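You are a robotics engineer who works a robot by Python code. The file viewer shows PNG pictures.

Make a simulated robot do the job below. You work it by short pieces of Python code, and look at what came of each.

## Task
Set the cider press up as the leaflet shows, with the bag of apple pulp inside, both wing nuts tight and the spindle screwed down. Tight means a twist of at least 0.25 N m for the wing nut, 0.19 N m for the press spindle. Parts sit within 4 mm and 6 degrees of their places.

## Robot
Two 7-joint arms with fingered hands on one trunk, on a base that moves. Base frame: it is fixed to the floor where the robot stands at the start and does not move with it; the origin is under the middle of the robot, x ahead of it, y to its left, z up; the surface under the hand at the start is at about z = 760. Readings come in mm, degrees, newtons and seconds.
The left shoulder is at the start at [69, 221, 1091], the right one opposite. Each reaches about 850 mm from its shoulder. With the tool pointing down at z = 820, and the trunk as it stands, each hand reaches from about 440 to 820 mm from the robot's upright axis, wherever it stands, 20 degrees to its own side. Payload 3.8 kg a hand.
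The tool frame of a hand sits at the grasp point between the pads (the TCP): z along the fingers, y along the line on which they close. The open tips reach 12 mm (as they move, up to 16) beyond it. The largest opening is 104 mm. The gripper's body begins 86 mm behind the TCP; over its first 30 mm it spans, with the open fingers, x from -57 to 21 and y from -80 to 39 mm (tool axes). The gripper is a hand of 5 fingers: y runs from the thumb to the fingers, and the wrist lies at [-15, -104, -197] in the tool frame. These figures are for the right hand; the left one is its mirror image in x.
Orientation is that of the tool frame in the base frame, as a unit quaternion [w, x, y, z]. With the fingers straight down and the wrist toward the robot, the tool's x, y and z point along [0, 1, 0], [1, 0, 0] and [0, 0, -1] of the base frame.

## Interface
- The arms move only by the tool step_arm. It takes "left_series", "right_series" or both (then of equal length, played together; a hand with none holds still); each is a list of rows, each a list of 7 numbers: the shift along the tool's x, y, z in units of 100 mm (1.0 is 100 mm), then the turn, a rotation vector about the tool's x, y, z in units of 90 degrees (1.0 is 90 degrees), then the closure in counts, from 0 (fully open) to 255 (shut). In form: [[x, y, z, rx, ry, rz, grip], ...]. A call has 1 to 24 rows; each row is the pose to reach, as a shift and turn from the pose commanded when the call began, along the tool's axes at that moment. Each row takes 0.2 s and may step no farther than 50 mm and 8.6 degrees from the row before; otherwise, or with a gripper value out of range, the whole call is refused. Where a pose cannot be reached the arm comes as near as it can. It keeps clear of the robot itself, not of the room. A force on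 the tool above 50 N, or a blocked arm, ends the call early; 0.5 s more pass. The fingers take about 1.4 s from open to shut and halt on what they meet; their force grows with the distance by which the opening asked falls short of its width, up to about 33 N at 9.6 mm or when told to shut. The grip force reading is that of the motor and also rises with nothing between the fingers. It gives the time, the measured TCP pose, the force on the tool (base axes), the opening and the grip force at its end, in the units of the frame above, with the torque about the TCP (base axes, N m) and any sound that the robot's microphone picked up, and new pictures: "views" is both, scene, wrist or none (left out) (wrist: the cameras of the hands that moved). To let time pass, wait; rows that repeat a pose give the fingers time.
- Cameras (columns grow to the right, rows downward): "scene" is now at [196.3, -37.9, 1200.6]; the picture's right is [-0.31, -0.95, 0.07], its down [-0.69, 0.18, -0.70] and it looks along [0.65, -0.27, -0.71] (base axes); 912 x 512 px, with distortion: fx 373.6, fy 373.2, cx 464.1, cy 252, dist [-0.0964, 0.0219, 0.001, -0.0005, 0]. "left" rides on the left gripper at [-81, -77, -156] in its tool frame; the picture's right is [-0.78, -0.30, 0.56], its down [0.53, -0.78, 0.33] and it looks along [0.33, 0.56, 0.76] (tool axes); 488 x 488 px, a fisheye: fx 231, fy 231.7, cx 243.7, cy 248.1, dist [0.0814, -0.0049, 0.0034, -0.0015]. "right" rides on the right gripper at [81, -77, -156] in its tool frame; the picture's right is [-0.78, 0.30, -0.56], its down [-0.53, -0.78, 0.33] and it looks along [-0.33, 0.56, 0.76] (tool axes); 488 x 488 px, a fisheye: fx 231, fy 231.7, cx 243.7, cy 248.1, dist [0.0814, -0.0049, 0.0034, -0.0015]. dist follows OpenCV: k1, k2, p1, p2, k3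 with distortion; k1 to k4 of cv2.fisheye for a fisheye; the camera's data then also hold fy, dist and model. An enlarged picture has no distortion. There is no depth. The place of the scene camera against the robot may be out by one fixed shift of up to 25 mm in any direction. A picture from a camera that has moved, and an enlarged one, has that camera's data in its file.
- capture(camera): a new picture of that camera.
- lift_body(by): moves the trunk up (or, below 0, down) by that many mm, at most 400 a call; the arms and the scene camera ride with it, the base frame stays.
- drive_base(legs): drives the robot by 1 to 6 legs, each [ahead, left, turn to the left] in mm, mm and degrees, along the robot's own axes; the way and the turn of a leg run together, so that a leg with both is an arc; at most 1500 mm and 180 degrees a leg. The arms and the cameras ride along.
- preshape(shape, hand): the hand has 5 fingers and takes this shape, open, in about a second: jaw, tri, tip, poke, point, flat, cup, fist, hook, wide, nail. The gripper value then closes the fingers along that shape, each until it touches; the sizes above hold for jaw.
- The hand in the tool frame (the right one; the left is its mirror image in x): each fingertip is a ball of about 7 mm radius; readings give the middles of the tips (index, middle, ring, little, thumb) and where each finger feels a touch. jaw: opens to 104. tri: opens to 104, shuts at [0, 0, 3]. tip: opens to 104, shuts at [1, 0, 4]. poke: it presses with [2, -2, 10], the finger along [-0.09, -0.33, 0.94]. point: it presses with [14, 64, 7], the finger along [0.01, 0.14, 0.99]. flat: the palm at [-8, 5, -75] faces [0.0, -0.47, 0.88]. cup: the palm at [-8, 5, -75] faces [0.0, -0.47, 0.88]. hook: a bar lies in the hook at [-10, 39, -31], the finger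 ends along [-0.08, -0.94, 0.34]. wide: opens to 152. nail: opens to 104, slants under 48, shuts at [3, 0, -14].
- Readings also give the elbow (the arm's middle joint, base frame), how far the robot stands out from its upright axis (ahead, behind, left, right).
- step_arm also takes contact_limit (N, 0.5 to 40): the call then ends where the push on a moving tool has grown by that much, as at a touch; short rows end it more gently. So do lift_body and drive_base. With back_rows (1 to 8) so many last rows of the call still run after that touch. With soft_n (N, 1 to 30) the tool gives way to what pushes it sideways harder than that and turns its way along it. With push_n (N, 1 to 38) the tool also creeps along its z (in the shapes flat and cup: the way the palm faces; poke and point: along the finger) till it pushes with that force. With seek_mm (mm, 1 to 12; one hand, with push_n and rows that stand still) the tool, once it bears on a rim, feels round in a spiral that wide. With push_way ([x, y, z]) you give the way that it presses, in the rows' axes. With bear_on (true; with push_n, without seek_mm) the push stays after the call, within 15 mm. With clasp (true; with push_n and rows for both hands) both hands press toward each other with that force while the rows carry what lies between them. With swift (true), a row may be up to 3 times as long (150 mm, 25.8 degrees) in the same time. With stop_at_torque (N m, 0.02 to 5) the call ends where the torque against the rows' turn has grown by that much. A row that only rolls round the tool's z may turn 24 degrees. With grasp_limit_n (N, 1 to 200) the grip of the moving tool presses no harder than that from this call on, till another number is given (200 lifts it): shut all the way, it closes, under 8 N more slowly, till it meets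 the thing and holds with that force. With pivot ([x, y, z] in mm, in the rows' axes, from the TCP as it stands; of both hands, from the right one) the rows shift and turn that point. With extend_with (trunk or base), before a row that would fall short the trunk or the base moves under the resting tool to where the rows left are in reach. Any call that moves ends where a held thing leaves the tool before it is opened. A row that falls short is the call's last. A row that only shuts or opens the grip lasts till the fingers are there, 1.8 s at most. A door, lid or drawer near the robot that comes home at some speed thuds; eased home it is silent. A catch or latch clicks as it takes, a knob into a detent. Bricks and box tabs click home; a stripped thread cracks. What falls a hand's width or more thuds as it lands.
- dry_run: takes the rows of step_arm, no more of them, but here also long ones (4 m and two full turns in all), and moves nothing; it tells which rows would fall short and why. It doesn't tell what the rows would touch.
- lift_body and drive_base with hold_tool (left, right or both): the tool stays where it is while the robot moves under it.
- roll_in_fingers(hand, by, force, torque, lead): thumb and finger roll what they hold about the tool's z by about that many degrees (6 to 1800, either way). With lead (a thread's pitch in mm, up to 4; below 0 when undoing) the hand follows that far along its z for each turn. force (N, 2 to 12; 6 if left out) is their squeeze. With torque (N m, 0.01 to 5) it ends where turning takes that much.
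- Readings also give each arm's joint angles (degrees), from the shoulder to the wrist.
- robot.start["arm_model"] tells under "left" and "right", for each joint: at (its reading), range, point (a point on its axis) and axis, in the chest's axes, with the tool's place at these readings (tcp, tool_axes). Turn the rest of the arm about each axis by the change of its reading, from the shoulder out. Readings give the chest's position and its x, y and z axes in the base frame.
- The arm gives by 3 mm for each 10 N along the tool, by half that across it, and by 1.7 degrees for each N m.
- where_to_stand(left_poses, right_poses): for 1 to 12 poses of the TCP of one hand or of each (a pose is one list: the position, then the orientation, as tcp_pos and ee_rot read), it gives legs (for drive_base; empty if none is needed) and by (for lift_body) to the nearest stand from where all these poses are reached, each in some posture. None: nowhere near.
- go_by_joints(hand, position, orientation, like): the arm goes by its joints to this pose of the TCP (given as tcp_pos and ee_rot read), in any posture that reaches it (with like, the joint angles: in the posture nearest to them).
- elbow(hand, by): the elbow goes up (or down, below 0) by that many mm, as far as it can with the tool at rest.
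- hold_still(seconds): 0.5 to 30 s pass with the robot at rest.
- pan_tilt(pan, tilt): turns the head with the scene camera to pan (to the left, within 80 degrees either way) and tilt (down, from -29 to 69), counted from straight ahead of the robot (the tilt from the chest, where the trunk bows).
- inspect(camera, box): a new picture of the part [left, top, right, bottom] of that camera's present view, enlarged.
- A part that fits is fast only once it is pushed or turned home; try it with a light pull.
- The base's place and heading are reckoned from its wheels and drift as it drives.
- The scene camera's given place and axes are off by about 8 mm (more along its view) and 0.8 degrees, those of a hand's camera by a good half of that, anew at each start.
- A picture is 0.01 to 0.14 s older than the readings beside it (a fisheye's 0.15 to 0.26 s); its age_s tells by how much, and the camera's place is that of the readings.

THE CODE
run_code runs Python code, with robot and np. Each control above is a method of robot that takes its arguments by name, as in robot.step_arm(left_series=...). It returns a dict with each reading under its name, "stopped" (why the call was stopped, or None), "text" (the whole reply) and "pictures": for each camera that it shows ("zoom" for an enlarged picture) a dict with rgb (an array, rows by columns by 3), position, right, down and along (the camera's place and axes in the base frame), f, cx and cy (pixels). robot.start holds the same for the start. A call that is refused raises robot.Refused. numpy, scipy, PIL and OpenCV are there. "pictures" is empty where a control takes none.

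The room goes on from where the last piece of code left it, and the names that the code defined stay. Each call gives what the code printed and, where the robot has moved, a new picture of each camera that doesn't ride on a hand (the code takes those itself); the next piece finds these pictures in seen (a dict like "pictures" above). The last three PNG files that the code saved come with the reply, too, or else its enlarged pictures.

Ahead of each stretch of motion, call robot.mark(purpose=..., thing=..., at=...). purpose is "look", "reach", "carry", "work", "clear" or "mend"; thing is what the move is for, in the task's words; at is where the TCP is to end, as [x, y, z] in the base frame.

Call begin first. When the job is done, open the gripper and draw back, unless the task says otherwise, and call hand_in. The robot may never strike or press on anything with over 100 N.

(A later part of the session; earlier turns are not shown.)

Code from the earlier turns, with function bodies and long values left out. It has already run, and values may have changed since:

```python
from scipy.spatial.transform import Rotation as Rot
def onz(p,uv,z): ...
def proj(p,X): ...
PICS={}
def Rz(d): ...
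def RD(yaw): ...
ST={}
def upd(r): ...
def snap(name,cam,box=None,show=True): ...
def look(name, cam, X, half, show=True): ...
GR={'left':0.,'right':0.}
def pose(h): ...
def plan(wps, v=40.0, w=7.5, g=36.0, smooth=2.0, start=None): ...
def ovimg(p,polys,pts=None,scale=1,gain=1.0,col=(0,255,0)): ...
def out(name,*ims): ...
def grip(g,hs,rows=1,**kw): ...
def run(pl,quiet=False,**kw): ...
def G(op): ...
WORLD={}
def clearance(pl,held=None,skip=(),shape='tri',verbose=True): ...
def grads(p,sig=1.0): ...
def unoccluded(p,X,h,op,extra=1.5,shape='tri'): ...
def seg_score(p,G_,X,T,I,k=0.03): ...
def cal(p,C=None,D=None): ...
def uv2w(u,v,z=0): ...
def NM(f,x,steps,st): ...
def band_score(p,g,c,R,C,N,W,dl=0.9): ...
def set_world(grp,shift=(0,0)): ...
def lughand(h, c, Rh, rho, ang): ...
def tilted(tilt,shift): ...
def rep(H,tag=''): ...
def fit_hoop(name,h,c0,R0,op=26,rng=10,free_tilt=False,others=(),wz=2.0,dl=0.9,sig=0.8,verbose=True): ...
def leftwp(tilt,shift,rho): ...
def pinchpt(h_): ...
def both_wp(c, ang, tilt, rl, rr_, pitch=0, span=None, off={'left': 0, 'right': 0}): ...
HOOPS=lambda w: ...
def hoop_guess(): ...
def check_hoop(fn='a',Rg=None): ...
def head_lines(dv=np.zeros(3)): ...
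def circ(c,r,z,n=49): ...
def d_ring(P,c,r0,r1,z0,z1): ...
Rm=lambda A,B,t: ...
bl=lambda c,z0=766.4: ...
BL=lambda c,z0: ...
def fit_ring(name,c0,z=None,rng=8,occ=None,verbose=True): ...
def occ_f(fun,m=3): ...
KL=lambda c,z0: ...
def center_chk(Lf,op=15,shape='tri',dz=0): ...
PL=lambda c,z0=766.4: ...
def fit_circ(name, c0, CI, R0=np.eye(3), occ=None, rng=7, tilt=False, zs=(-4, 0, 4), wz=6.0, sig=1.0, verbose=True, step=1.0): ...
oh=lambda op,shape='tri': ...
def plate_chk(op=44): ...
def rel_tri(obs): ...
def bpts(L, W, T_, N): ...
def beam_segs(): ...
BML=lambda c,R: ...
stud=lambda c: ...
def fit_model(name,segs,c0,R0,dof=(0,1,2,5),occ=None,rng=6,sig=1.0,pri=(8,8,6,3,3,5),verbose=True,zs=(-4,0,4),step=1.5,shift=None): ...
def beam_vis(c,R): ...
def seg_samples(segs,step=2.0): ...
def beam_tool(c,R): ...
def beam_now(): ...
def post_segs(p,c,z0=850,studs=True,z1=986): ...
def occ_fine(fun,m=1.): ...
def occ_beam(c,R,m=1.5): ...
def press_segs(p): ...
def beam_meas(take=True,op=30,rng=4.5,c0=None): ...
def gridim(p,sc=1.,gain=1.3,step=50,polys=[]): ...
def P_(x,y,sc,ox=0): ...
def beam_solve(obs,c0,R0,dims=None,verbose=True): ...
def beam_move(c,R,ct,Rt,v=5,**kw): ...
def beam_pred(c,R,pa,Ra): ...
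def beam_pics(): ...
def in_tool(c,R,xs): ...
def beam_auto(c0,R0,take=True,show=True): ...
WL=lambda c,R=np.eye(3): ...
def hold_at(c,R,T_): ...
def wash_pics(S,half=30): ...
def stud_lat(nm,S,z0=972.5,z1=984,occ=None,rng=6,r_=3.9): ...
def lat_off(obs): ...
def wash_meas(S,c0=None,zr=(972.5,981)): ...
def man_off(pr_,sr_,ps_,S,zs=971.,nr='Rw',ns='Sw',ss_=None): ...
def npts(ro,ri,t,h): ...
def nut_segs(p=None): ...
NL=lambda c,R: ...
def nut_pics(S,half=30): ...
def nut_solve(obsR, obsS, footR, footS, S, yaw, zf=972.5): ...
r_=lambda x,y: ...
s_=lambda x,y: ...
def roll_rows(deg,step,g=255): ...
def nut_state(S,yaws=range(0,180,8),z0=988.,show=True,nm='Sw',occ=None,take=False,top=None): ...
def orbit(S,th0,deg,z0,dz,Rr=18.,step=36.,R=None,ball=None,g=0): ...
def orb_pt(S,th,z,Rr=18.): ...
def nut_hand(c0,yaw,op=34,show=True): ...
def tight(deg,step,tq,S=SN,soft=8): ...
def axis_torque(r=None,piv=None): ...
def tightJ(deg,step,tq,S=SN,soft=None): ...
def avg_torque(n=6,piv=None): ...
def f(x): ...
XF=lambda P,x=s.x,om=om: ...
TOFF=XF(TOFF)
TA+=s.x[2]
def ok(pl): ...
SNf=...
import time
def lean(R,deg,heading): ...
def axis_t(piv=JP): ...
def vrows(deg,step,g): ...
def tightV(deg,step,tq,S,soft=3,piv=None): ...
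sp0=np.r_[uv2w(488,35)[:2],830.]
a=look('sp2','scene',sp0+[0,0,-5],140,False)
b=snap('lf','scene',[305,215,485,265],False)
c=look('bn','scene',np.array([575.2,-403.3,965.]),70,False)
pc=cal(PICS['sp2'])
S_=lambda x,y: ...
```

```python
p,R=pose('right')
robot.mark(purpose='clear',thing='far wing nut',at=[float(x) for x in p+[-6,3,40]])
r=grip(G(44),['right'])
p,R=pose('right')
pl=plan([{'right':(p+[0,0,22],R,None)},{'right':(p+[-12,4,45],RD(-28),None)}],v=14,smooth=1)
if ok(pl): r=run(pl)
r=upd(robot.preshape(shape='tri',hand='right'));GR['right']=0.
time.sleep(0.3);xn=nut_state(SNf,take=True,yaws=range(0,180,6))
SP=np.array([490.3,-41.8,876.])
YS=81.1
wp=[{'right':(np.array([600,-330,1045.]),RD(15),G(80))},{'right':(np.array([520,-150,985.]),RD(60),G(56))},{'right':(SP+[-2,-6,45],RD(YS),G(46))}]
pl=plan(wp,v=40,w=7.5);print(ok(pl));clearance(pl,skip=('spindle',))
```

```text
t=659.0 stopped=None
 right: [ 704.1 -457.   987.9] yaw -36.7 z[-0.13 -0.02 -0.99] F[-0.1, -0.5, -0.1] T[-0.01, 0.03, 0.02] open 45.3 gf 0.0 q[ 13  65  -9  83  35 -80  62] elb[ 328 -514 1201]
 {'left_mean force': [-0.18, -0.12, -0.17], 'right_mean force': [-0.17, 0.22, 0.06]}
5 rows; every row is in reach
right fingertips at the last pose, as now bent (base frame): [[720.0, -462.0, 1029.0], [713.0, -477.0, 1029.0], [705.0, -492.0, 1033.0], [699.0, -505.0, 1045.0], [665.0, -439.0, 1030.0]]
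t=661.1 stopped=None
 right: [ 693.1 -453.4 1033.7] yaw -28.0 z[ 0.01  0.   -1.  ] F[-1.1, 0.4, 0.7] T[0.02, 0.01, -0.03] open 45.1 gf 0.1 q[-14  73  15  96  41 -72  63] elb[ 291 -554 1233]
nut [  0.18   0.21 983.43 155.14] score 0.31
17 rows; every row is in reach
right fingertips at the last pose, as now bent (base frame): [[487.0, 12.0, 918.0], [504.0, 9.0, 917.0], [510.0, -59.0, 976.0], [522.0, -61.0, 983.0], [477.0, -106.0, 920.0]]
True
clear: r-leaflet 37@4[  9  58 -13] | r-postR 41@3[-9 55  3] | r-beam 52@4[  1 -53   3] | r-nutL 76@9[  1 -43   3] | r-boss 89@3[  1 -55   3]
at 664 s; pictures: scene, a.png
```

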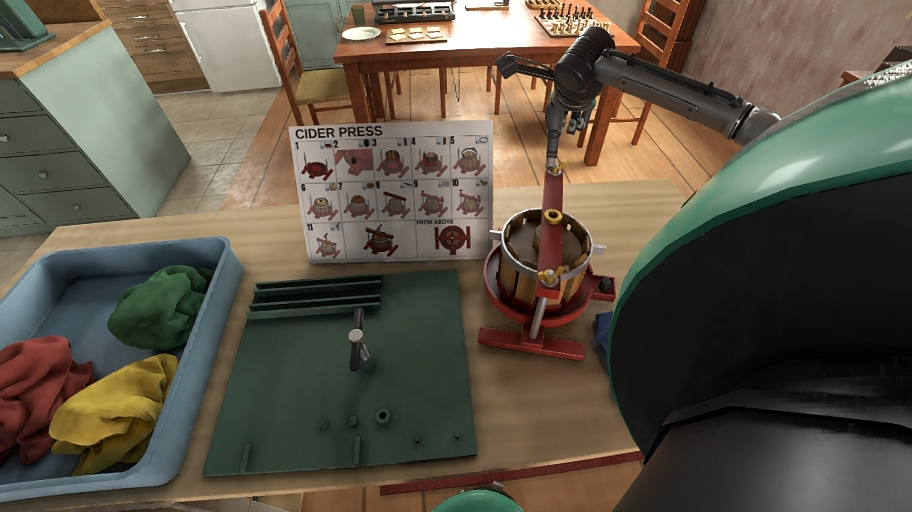

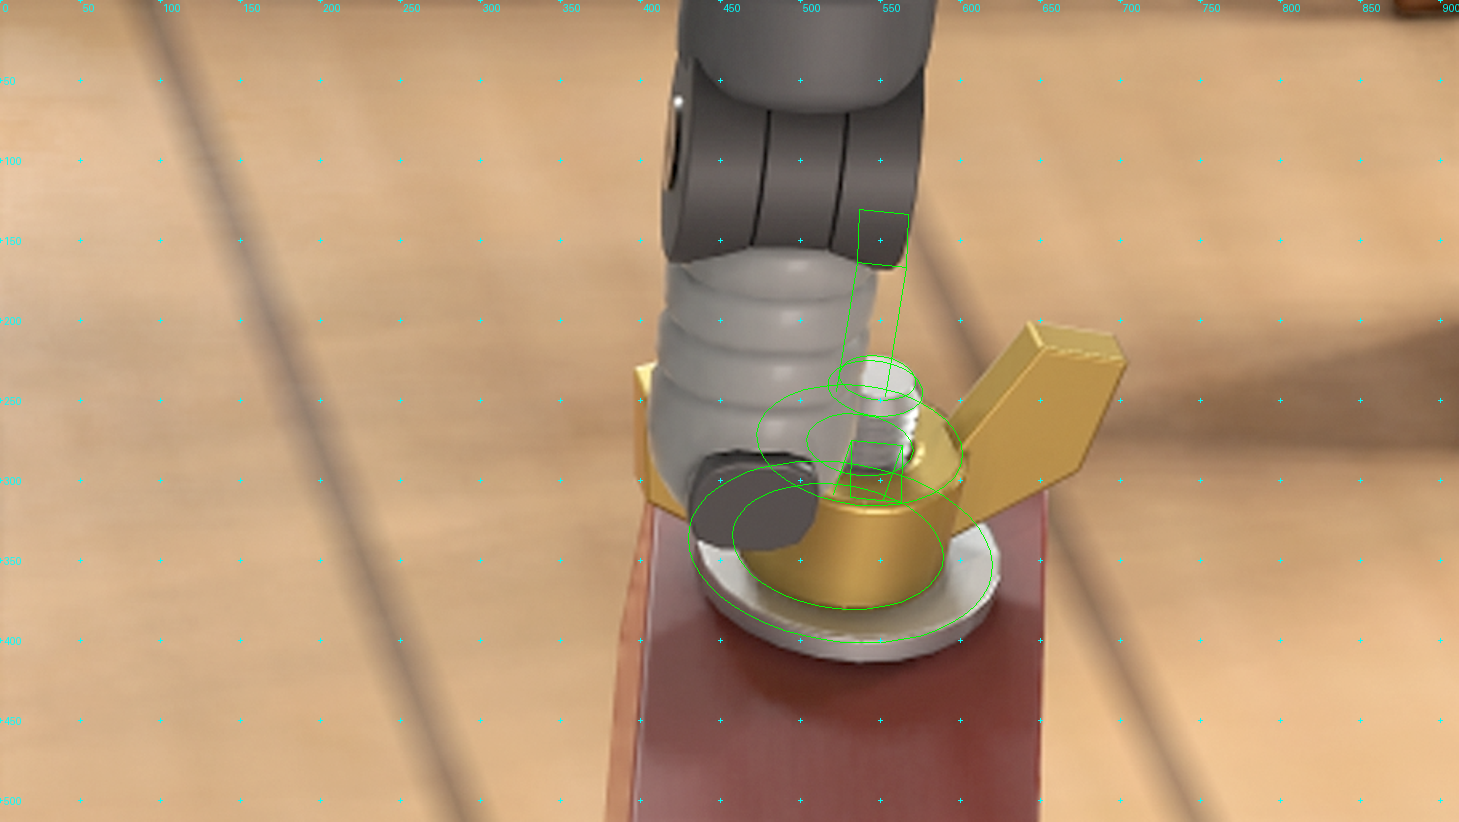

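```python
wp=[{'right':(np.array([590,-345,1045.]),RD(15),G(80))},{'right':(np.array([515,-160,990.]),RD(60),G(56))},{'right':(SP+[-2,-6,42],RD(YS),G(46))}]
pl=plan(wp,v=40,w=7.5);clearance(pl,skip=('spindle',))
robot.mark(purpose='reach',thing='press spindle',at=[float(x) for x in SP+[0,0,-7]])
if ok(pl): r=run(pl)
time.sleep(0.4)
a=look('Rs','right',SP+[0,0,-35],85,False);b=look('Ss','scene',SP+[0,0,-30],130,False)
def SPm(c,R=None,yaw=171.1):
    R=Rz(yaw) if R is None else R
    L=[circ([0,0],11.5,0),circ([0,0],12,-26),circ([0,0],8,-110),np.array([[0,0,0],[0,0,-110.]])]
    t=np.linspace(0,2*np.pi,25)
    for s in(1,-1): L.append(np.c_[0*t+s*50,8*np.cos(t),-13+8*np.sin(t)])
    return [c+l@R.T for l in L]
out('a',gridim(cal(a),1.6,gain=1.5,polys=SPm(SP)),gridim(cal(b),1.1,gain=1.5,polys=SPm(SP)))
```

```text
clear: r-postR 40@3[-9 55  3] | r-leaflet 47@5[  9  56 -13] | r-beam 50@4[  1 -53   3] | r-nutL 63@9[  1 -43   3] | r-postL 80@9[  1 -43   3]
18 rows; every row is in reach
right fingertips at the last pose, as now bent (base frame): [[487.0, 12.0, 915.0], [504.0, 9.0, 914.0], [510.0, -59.0, 973.0], [522.0, -61.0, 980.0], [477.0, -106.0, 917.0]]
t=668.6 stopped=None
 right: [484.5 -46.4 918.1] yaw 81.3 z[-0.01  0.   -1.  ] F[0.1, 0.5, 0.6] T[0.0, 0.0, -0.02] open 47.0 gf 0.0 q[ 18  46 -36 107  59 -57 -20] elb[ 328 -441 1124]
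at 669 s; pictures: scene, a.png
```

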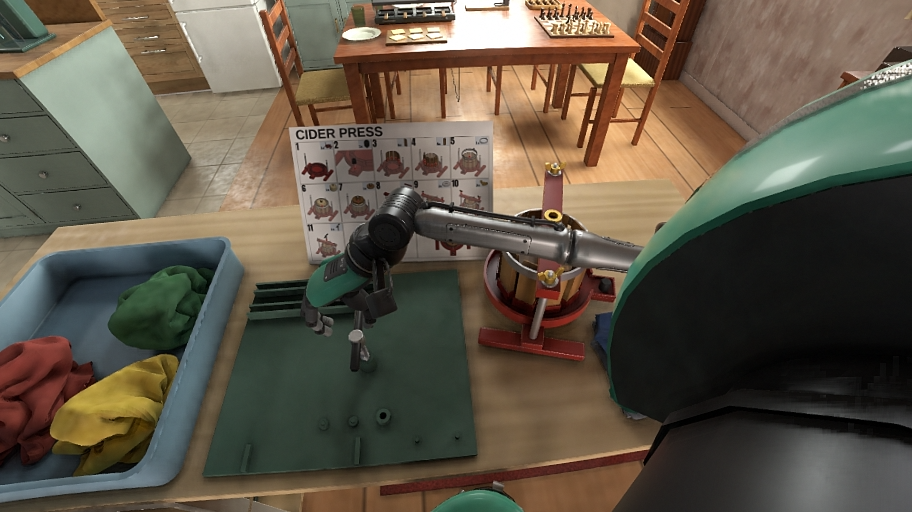

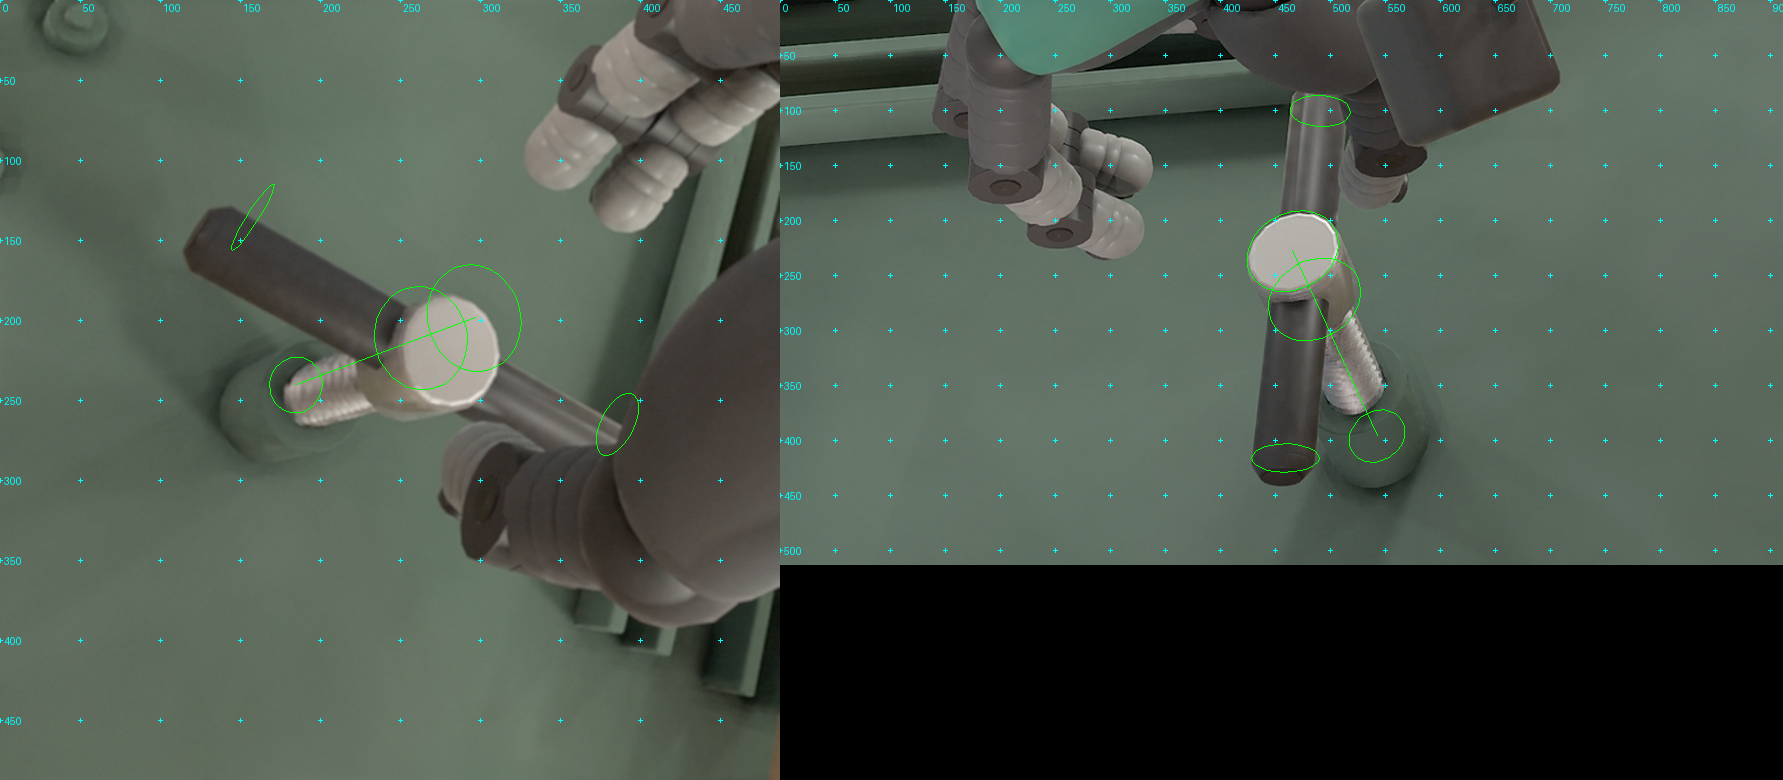

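```python
pr,ps=cal(PICS['Rs']),cal(PICS['Ss']);p,R=pose('right')
for z in (870,874,878,882):
    q=onz(pr,[P_(451,350,1.6),P_(404,350,1.6),P_(498,350,1.6),P_(447,295,1.6),P_(455,406,1.6)],z);print(z,np.round(q[0],1),np.linalg.norm(q[1]-q[2]).round(1),np.linalg.norm(q[3]-q[4]).round(1),'tool',np.round((q[0]-p)@R,1))
ft=np.array(ST['right_fingertips']);W=p+ft@R.T
for i,uv in ((0,(1113,230)),(1,(1122,165)),(4,(1368,178))):
    q=onz(ps,P_(*uv,1.1,781),W[i][2]);print(i,np.round(W[i],1),np.round(q,1),np.round(W[i]-q,1))
for z in (870,874,878,882):
    print(z,np.round(onz(ps,P_(1292,251,1.1,781),z),1))
# socket foot in the hand camera
for z in (760,766): print('socket',z,np.round(onz(pr,[P_(220,415,1.6),P_(265,463,1.6)],z),1))
cs,_=fit_circ('Rs',onz(pr,P_(451,350,1.6),876),[(11.3,0,'all')],rng=2,step=.5,zs=(-6,-3,0,3,6),wz=20)
cs2,_=fit_circ('Ss',SP,[(11.3,0,'all')],rng=2,step=.5,zs=(0,),wz=1)
```

```text
870 [489.2 -48.5 870. ] 22.9 23.8 tool [-5.5 -1.3 48. ]
874 [487.4 -49.8 874. ] 22.4 23.3 tool [-3.8 -2.9 44.1]
878 [485.6 -51.  878. ] 22.0 22.9 tool [-2.2 -4.4 40.1]
882 [483.8 -52.2 882. ] 21.5 22.4 tool [-0.5 -5.9 36.1]
0 [481.1 -15.5 914.3] [483.6  -7.1 914.3] [-2.5 -8.4  0. ]
1 [498.1 -17.5 914.1] [501.5  -9.5 914.1] [-3.4 -8.   0. ]
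4 [479.7 -75.8 914.8] [482.  -67.6 914.8] [-2.3 -8.2  0. ]
870 [494.  -40.3 870. ]
874 [491.6 -41.  874. ]
878 [489.1 -41.7 878. ]
882 [486.7 -42.5 882. ]
socket 760 [[473.2 -55.  760. ]
 [490.1 -64.1 760. ]]
socket 766 [[471.7 -56.1 766. ]
 [488.3 -65.1 766. ]]
Rs fit [-1.4 -1.3  3.7] -> [485.1 -51.7 879.7] score 0.85 [24]
Ss fit [ 0.1 -0.1 -0.3] -> [490.4 -41.9 875.7] score 0.83 [24]
at 669 s; pictures: none, as the robot has not moved
```

```python
SPh=np.array([486.6,-50.3,877.])
pl=plan([{'right':(SPh+[0,0,15],RD(YS),G(42))},{'right':(SPh+[0,0,-7],RD(YS),G(38)),'v':9}],v=14,smooth=1)
if ok(pl): r=run(pl)
time.sleep(0.4)
a=look('Rs','right',SPh+[0,0,-15],55,False);b=look('Ss','scene',SP+[0,0,-15],90,False)
p,R=pose('right')
cs,_=fit_circ('Rs',SPh,[(11.3,0,'all')],rng=4,step=1,zs=(0,),wz=3,occ=oh(38));print('tool',np.round((cs-p)@R,1),ST['right_fingertips'])
out('a',gridim(cal(a),1.6,gain=1.5,polys=SPm(cs)),gridim(cal(b),1.1,gain=1.5,polys=[]))
```

```text
6 rows; every row is in reach
right fingertips at the last pose, as now bent (base frame): [[485.0, -21.0, 866.0], [502.0, -24.0, 866.0], [512.0, -63.0, 925.0], [524.0, -66.0, 932.0], [484.0, -83.0, 867.0]]
t=670.1 stopped=None
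 right: [487.1 -51.7 869.5] yaw 80.9 z[ 0. -0. -1.] F[-0.9, 0.4, 0.4] T[-0.02, -0.02, 0.03] open 37.5 gf 0.0 q[ 16  44 -38 101  58 -52 -24] elb[ 316 -437 1111]
Rs fit [-0.6 -2.7 -1.8] -> [486.  -53.  875.2] score 0.78 [24]
tool [ 0.8 -1.4 -5.7] [[7.8, 25.1, 3.9], [-9.3, 25.6, 3.9], [-25.2, -6.7, -54.6], [-36.3, -8.0, -62.4], [-0.4, -27.0, 2.5]]
at 670 s; pictures: scene, a.png
```

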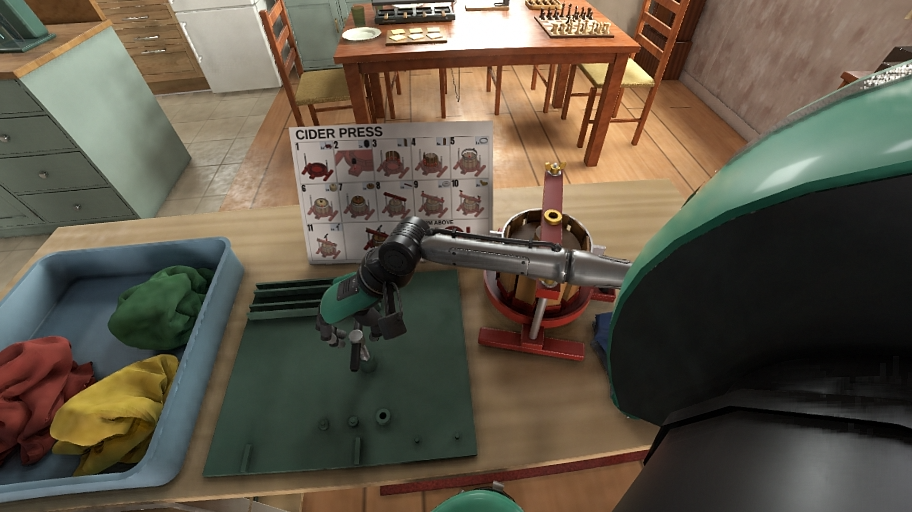

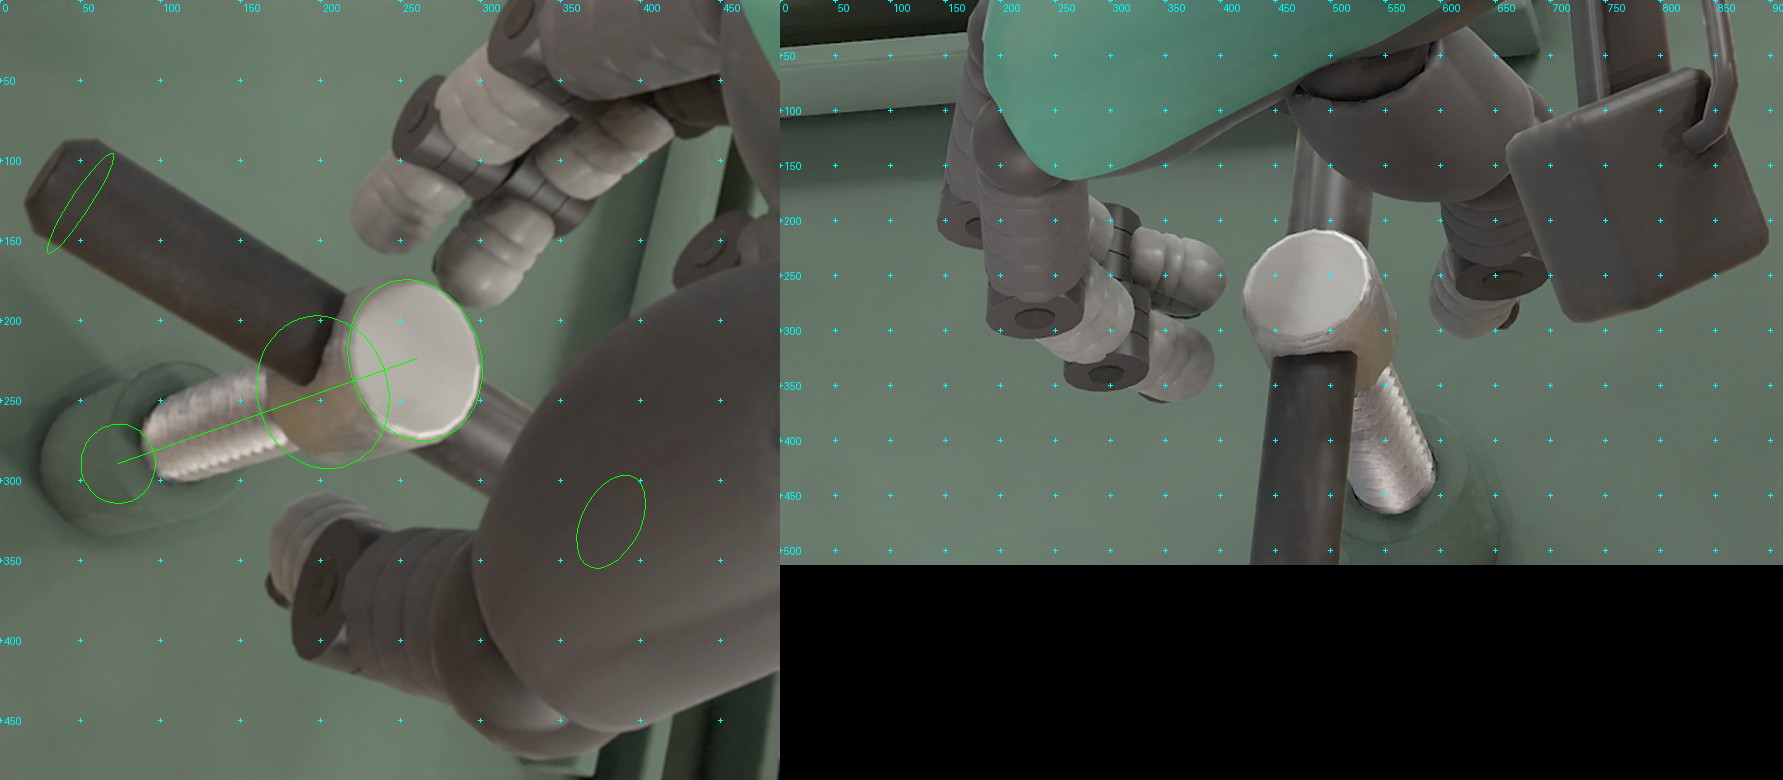

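```python
r=upd(robot.step_arm(right_series=[[0.015,-0.018,0,0,0,0,G(33)],[0.015,-0.018,0,0,0,0,G(30)]],views='none'));GR['right']=G(30)
r=grip(255,['right'],grasp_limit_n=18);print(ST['right_fingertips'])
time.sleep(0.4)
a=look('Rs','right',SPh+[0,0,-25],65,False);b=look('Ss','scene',SP+[0,0,-15],90,False)
p,R=pose('right')
cs,_=fit_circ('Rs',cs,[(11.3,0,'all')],rng=4,step=1,zs=(0,),wz=3);print('tool',np.round((cs-p)@R,1))
out('a',gridim(cal(a),1.6,gain=1.5,polys=SPm(cs)),gridim(cal(b),1.1,gain=1.5,polys=[]))
```

```text
t=672.2 stopped=None
 right: [485.4 -55.  869.5] yaw 80.9 z[ 0. -0. -1.] F[-0.5, 0.2, 1.0] T[0.0, 0.01, -0.01] open 17.7 gf 18.4 q[ 16  44 -38 101  58 -51 -24] elb[ 314 -438 1110]
 {'left_mean force': [0.06, -0.05, -0.22], 'right_mean force': [0.12, 0.15, 0.14], 'right_touch': [[8.1, 12.2, 4.1], [-5.6, 9.2, 2.9], None, None, [0.1, -9.2, 1.2]]}
[[9.2, 15.8, 4.0], [-9.4, 13.1, 3.4], [-24.9, -7.7, -57.4], [-36.4, -8.0, -63.6], [-0.2, -15.2, 1.6]]
Rs fit [ 0.9 -1.   1. ] -> [486.9 -54.  876.2] score 0.79 [24]
tool [-1.4  1.3 -6.7]
at 672 s; pictures: scene, a.png
```

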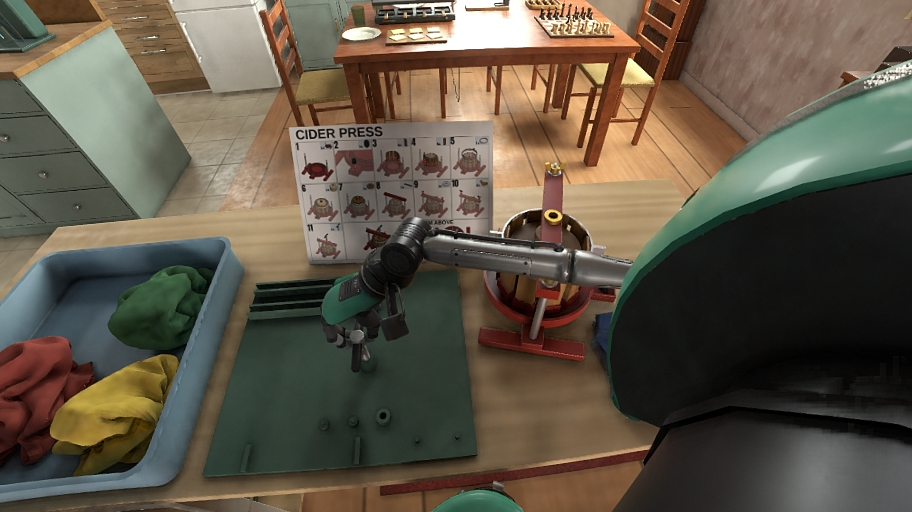

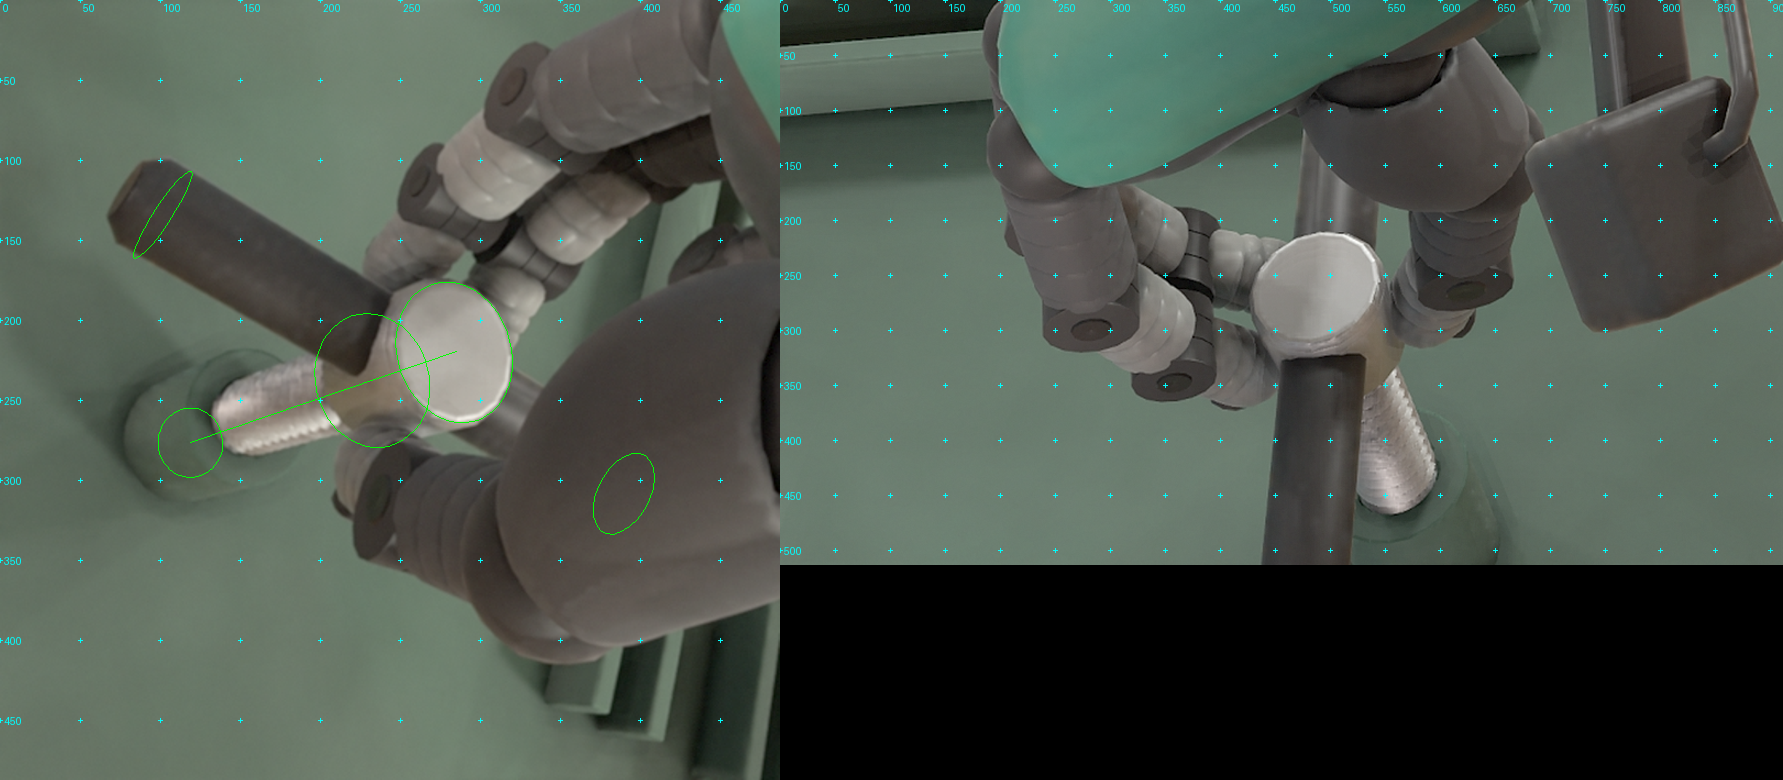

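```python
p,R=pose('right')
robot.mark(purpose='carry',thing='press spindle',at=[571.,-412.,1040.])
pl=plan([{'right':(p+[0,0,20],R,None),'v':8},{'right':(p+[0,0,70],R,None),'v':16}],smooth=1)
if ok(pl): r=run(pl)
time.sleep(0.4);p,R=pose('right');print(ST['right_fingertips'])
a=look('Rs','right',p+[0,0,-40],70,False);b=look('Ss','scene',p+[3,8,-45],110,False)
cs,_=fit_circ('Rs',p+R@[-1.4,1.3,-6.7],[(11.3,0,'all')],rng=3,step=1,zs=(0,),wz=3);print('tool',np.round((cs-p)@R,1))
out('a',gridim(cal(a),1.6,gain=1.5,polys=SPm(cs)),gridim(cal(b),1.1,gain=1.5,polys=SPm(cs+[2.7,11,0])))
```

```text
7 rows; every row is in reach
right fingertips at the last pose, as now bent (base frame): [[480.0, -36.0, 936.0], [498.0, -42.0, 937.0], [510.0, -64.0, 998.0], [521.0, -67.0, 1004.0], [484.0, -68.0, 938.0]]
t=674.0 stopped=None
 right: [486.4 -54.9 938.9] yaw 80.9 z[ 0. -0. -1.] F[-0.6, -0.2, -2.0] T[-0.02, -0.01, 0.01] open 16.4 gf 18.1 q[ 19  48 -35 110  60 -59 -18] elb[ 329 -451 1128]
 {'right_touch': [[7.4, 11.2, 3.8], [-8.4, 9.5, 2.3], None, None, [0.8, -9.0, 2.0]]}
[[9.2, 15.8, 4.0], [-9.9, 13.0, 2.2], [-24.4, -5.0, -65.1], [-37.5, -4.6, -71.1], [-0.2, -15.2, 1.6]]
Rs fit [-1.   3.5  0.7] -> [486.9 -50.3 946.3] score 0.72 [24]
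tool [ 0.2  4.6 -7.4]
at 674 s; pictures: scene, a.png
```

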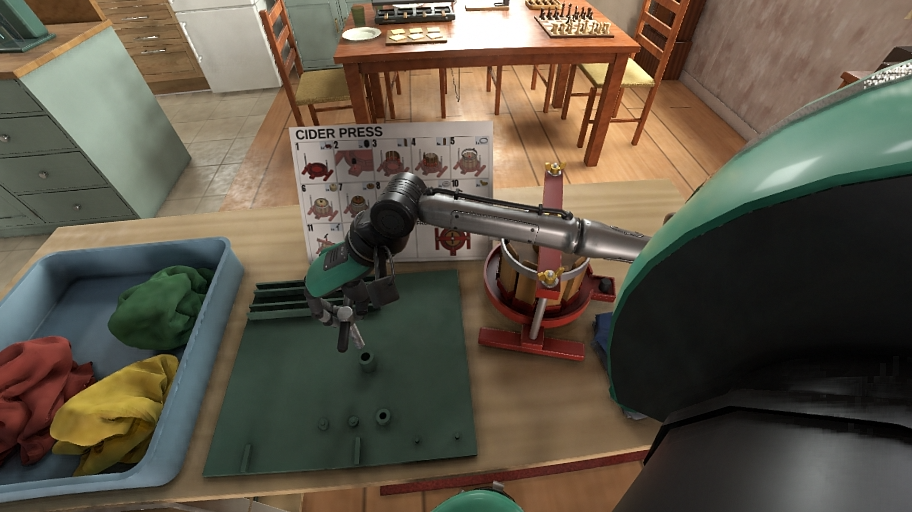

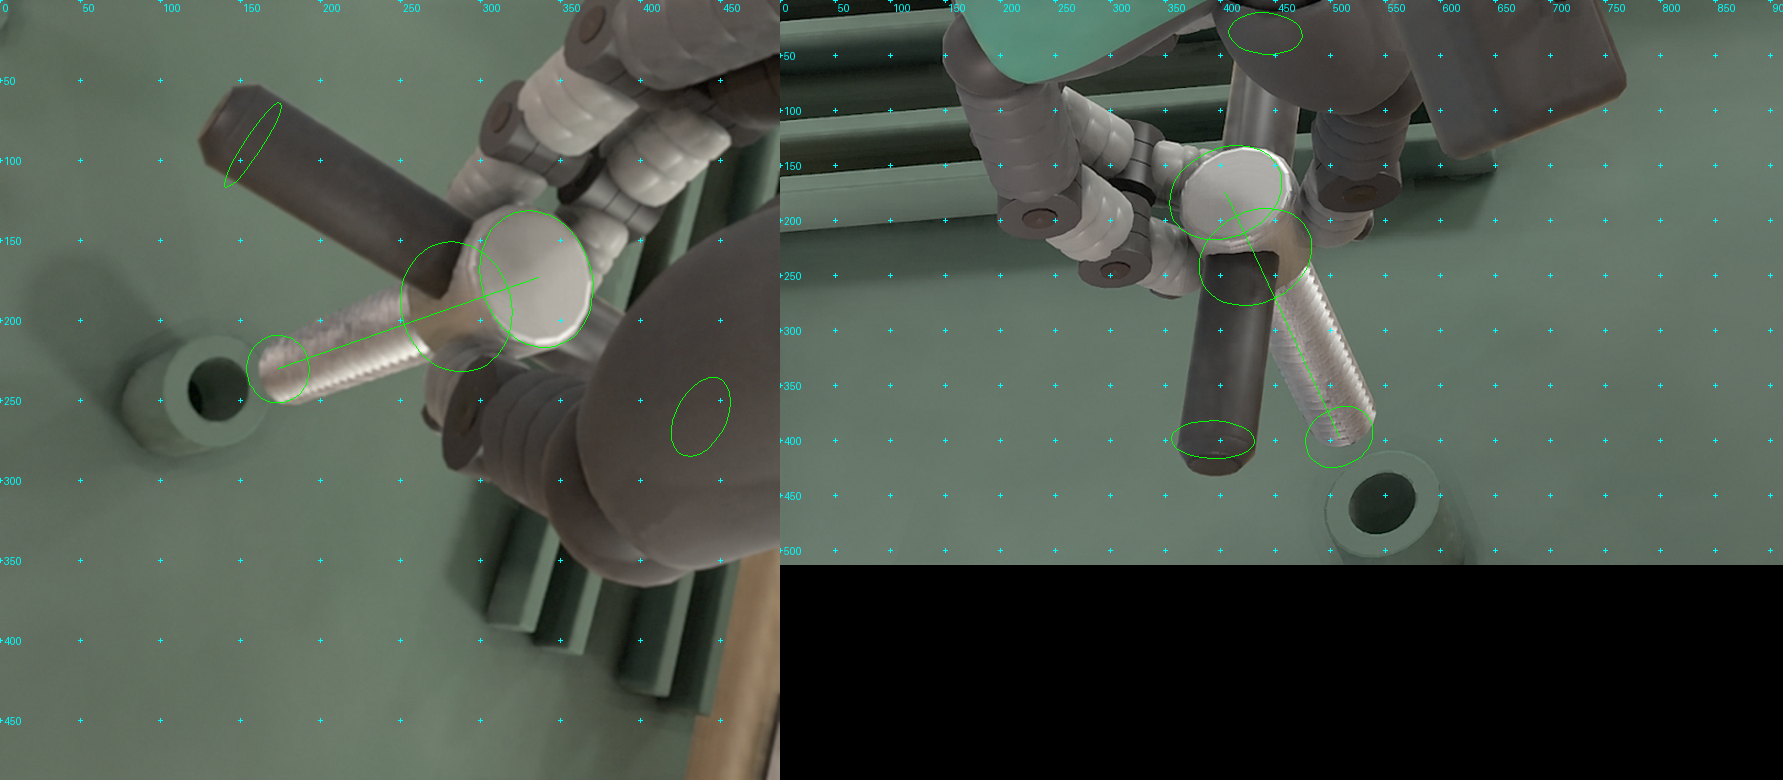

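```python
def cyl_sil(cam,a,b,r):
    o=[];ax=(b-a)/np.linalg.norm(b-a)
    v=cam-a;v=v-ax*(v@ax);d=np.linalg.norm(v);v/=d;n=np.cross(ax,v)
    for s in(1,-1):
        off=r*(v*r/d+s*n*np.sqrt(1-(r/d)**2));o.append(np.array([a+off,b+off]))
    return o
def sp_segs(p,c,R,L=104,rs=7.7,rh=8.,zh=-13.):
    cam=p['position'];W=lambda x:c+R@np.array(x,float)
    S=[c+circ([0,0],11.3,0,25)@R.T]+cyl_sil(cam,W([0,0,-45]),W([0,0,-L+5]),rs)
    for s in(1,-1): S+=cyl_sil(cam,W([s*16,0,zh]),W([s*50,0,zh]),rh)
    return S
def sp_fit(nr,ns,c0,R0,sh0,op=17,L=104,use=None,verbose=True):
    V=[]
    for nm in (nr,ns):
        p=cal(PICS[nm]);V.append((p,[grads(p,3.),grads(p,1.3)]))
    def ps(x): return c0+x[:3],Rot.from_rotvec(np.radians(x[3:6])).as_matrix()@R0
    masks=[]
    def samples(i,x):
        c,R=ps(x);p=V[i][0]
        if i==1: c=c+np.r_[sh0[:2]+x[6:8],0]
        S=sp_segs(p,c,R,L,7.7+x[8],8+x[9],-13+x[10]);P=[];T=[];I=[]
        for j,s in enumerate(S):
            if len(s)==2: t=np.linspace(0,1,20)[:,None];P.append(s[0]*(1-t)+s[1]*t);T.append(np.tile((s[1]-s[0])/np.linalg.norm(s[1]-s[0]),(20,1)))
            else: P.append(s[:-1]);d=np.roll(s[:-1],-1,0)-np.roll(s[:-1],1,0);T.append(d/np.linalg.norm(d,axis=1)[:,None])
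            I.append(np.full(len(P[-1]),j))
        return map(np.concatenate,(P,T,I))
    x=np.zeros(11)
    for i in(0,1):
        P,T,I=samples(i,x);p=V[i][0];uv=proj(p,P);H_,W_=p['rgb'].shape[:2]
        pp=dict(p)
        m=(uv[:,0]>6)&(uv[:,0]<W_-6)&(uv[:,1]>6)&(uv[:,1]<H_-6)&(unoccluded(p,P-(np.r_[sh0[:2],0] if i else 0),'right',op,1,'tri')|(I==0)|((I>2)&(I<5)&(i==0)))
        masks.append(m)
    def f(x,k):
        s=0
        for i in(0,1):
            P,T,I=samples(i,x);m=masks[i];s+=seg_score(V[i][0],V[i][1][k],P[m],T[m],I[m],k=0.03 if k else 0.015)
        return -s/2+0.002*((x/np.array([3,3,2,3,3,3,2,2,.7,.7,1.5]))**2).sum()
    best=[]
    for t in range(3):
        x=np.zeros(11)+(np.random.randn(11)*[.5,.5,.3,1,1,.5,.7,.7,0,0,0] if t else 0)
        for k,st_ in((0,1.),(0,.5),(1,.5),(1,.25)): s=NM(lambda x:f(x,k),x,np.array([1,1,1,1.5,1.5,1.5,1,1,.3,.3,.6]),st_);x=s.x
        best.append((s.fun,x));print(np.round(x,1),round(-s.fun,3))
    x=min(best,key=lambda a:a[0])[1];c,R=ps(x);sh=np.r_[sh0[:2]+x[6:8],0]
    out('a',*[gridim(V[i][0],(1.6,1.1)[i],gain=1.5,polys=sp_segs(V[i][0],c+i*sh,R,L,7.7+x[8],8+x[9],-13+x[10])+[c+i*sh+circ([0,0],6.5,-L,25)@R.T,c+i*sh+circ([0,0],7.8,-L+1.5,25)@R.T]) for i in(0,1)])
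    return c,R,sh
csp,Rsp,sh=sp_fit('Rs','Ss',cs,Rz(171.1),np.array([2.7,9.5,0]))
print(np.round((csp-p)@R,1),'axis',np.round(Rsp[:,2],3),sh)
```

```text
[ 0.2  0.3 -0.4 -0.7  0.  -0.5 -0.6 -0.4  0.2 -0.5  1.8] 0.706
[-0.9 -0.   0.5 -0.  -1.6 -0.9 -0.1 -0.5  0.3 -0.6  2.2] 0.702
[ 0.4  0.4 -0.7 -0.7  0.  -0.5 -0.6 -0.4  0.2 -0.5  1.9] 0.706
[-0.   4.9 -7. ] axis [0.   0.01 1.  ] [2.07 9.11 0.  ]
at 674 s; pictures: a.png
```

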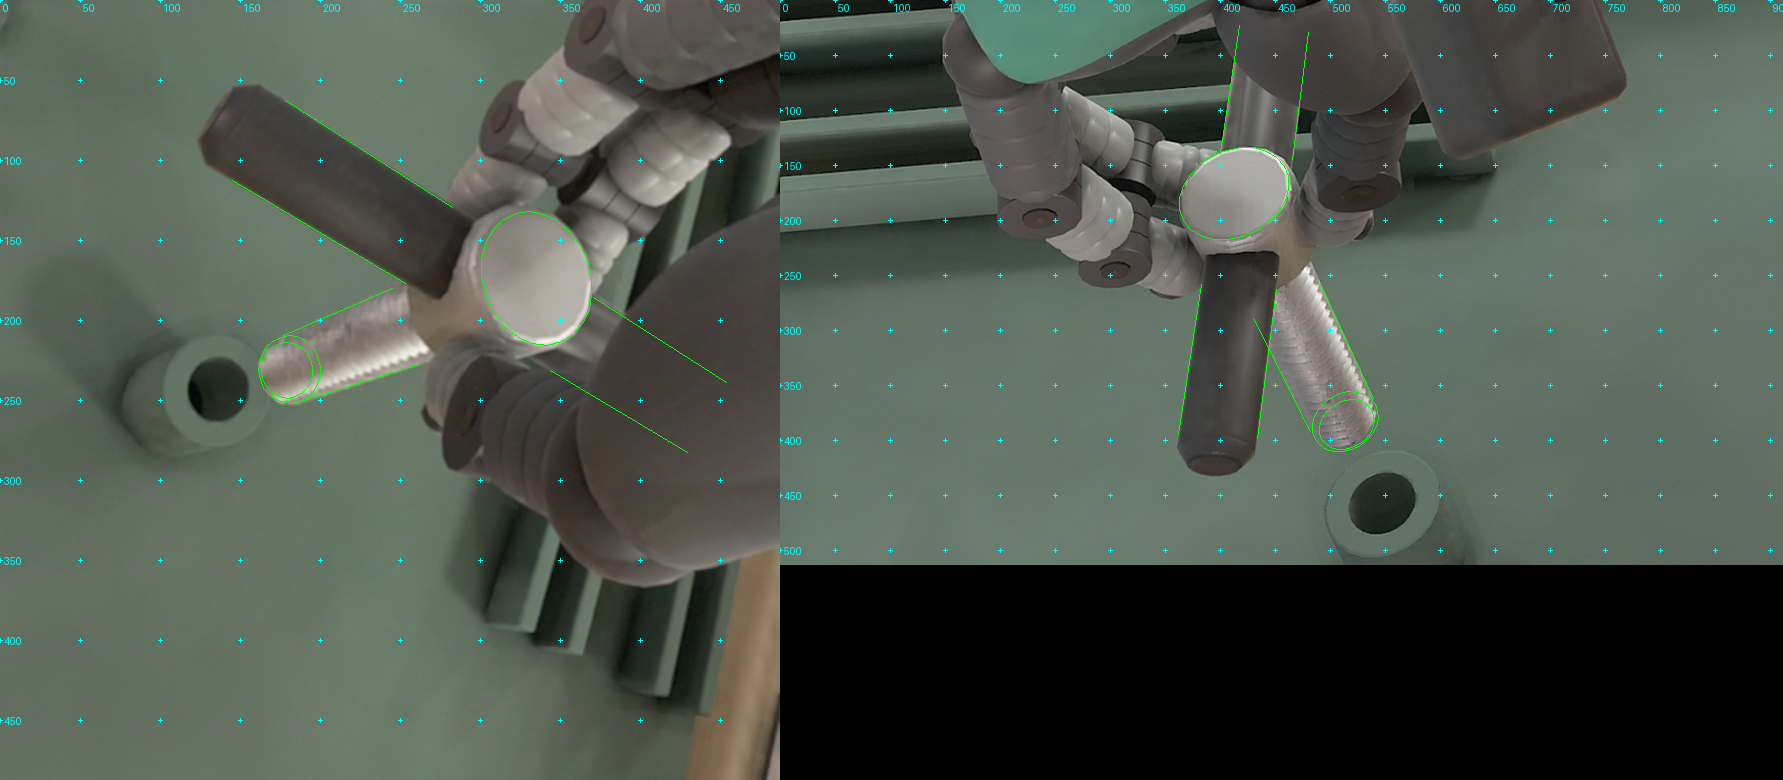

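```python
p,R=pose('right');TOPt=(csp-p)@R;TIPt=(csp-104*Rsp[:,2]-p)@R;print(TOPt,TIPt)
BN=np.array([575.2,-403.3,977.5]);BNh=BN+[-3,-9,0.5]
Rw=lean(RD(81),0.6,-90)
tg=hold_at(BNh+[0,0,14],Rw,TIPt)
wp=[{'right':(np.array([505,-125,1030.]),Rw,None)},{'right':(np.array([548,-310,1106.]),Rw,None)},{'right':(tg+[0,0,12],Rw,None),'v':30},{'right':(tg,Rw,None),'v':12}]
pl=plan(wp,v=36,w=7.5)
held=np.array([[*(TOPt+(TIPt-TOPt)*t),8] for t in np.linspace(.2,.93,8)]+[[x,5,4,8] for x in(-48,-30,30,48)])
clearance(pl,held=(17,held),skip=('spindle',))
robot.mark(purpose='carry',thing='press spindle',at=[float(x) for x in tg+[0,0,-40]])
if ok(pl): r=run(pl)
time.sleep(0.5);p,R=pose('right');print(ST['right_fingertips'])
a=look('Rs','right',p+[0,0,-55],85,False);b=look('Ss','scene',p+[3,8,-60],130,False)
csp,Rsp,sh=sp_fit('Rs','Ss',p+R@TOPt,Rz(170.6),np.array([3,9.,0]));print(np.round((csp-p)@R,1),'axis',np.round(Rsp[:,2],3),sh)
```

```text
[-0.    4.94 -7.04] [ 0.21  3.56 96.95]
clear: r-beam 13@16[ 0  4 90] | r-boss 53@16[ 0  4 90] | r-nutL 76@11[ 0  4 90] | r-placed 79@11[ 0  4 90] | r-postL 93@11[ 0  4 90]
16 rows; every row is in reach
right fingertips at the last pose, as now bent (base frame): [[565.0, -398.0, 1087.0], [584.0, -404.0, 1088.0], [595.0, -424.0, 1156.0], [607.0, -426.0, 1162.0], [569.0, -430.0, 1089.0]]
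t=677.7 stopped=None
 right: [ 572.6 -414.2 1090.7] yaw 80.8 z[ 0.    0.01 -1.  ] F[0.2, -0.3, -2.1] T[0.02, 0.01, 0.01] open 16.2 gf 18.1 q[-25  63  45  94 101 -91 -64] elb[ 255 -560 1204]
 {'right_touch': [[7.4, 11.8, 3.6], [-6.0, 8.3, 2.8], None, None, [1.0, -9.9, 1.5]]}
[[8.5, 16.0, 3.6], [-7.5, 12.7, 3.1], [-25.6, -3.7, -65.7], [-37.5, -4.6, -71.1], [-0.2, -15.2, 1.6]]
[-0.3 -2.  -0.6 -2.3  0.6  1.9 -0.3 -0.5  0.1 -0.3  2. ] 0.621
[-0.1 -1.9 -2.  -0.  -2.3 -0.1  3.3  3.1  0.6  0.6 -0.1] 0.569
[-0.3 -2.  -0.5 -2.3  0.6  1.9 -0.3 -0.5  0.1 -0.3  1.9] 0.621
[-0.1  2.9 -6.5] axis [0.01 0.04 1.  ] [2.73 8.54 0.  ]
at 678 s; pictures: scene, a.png
```

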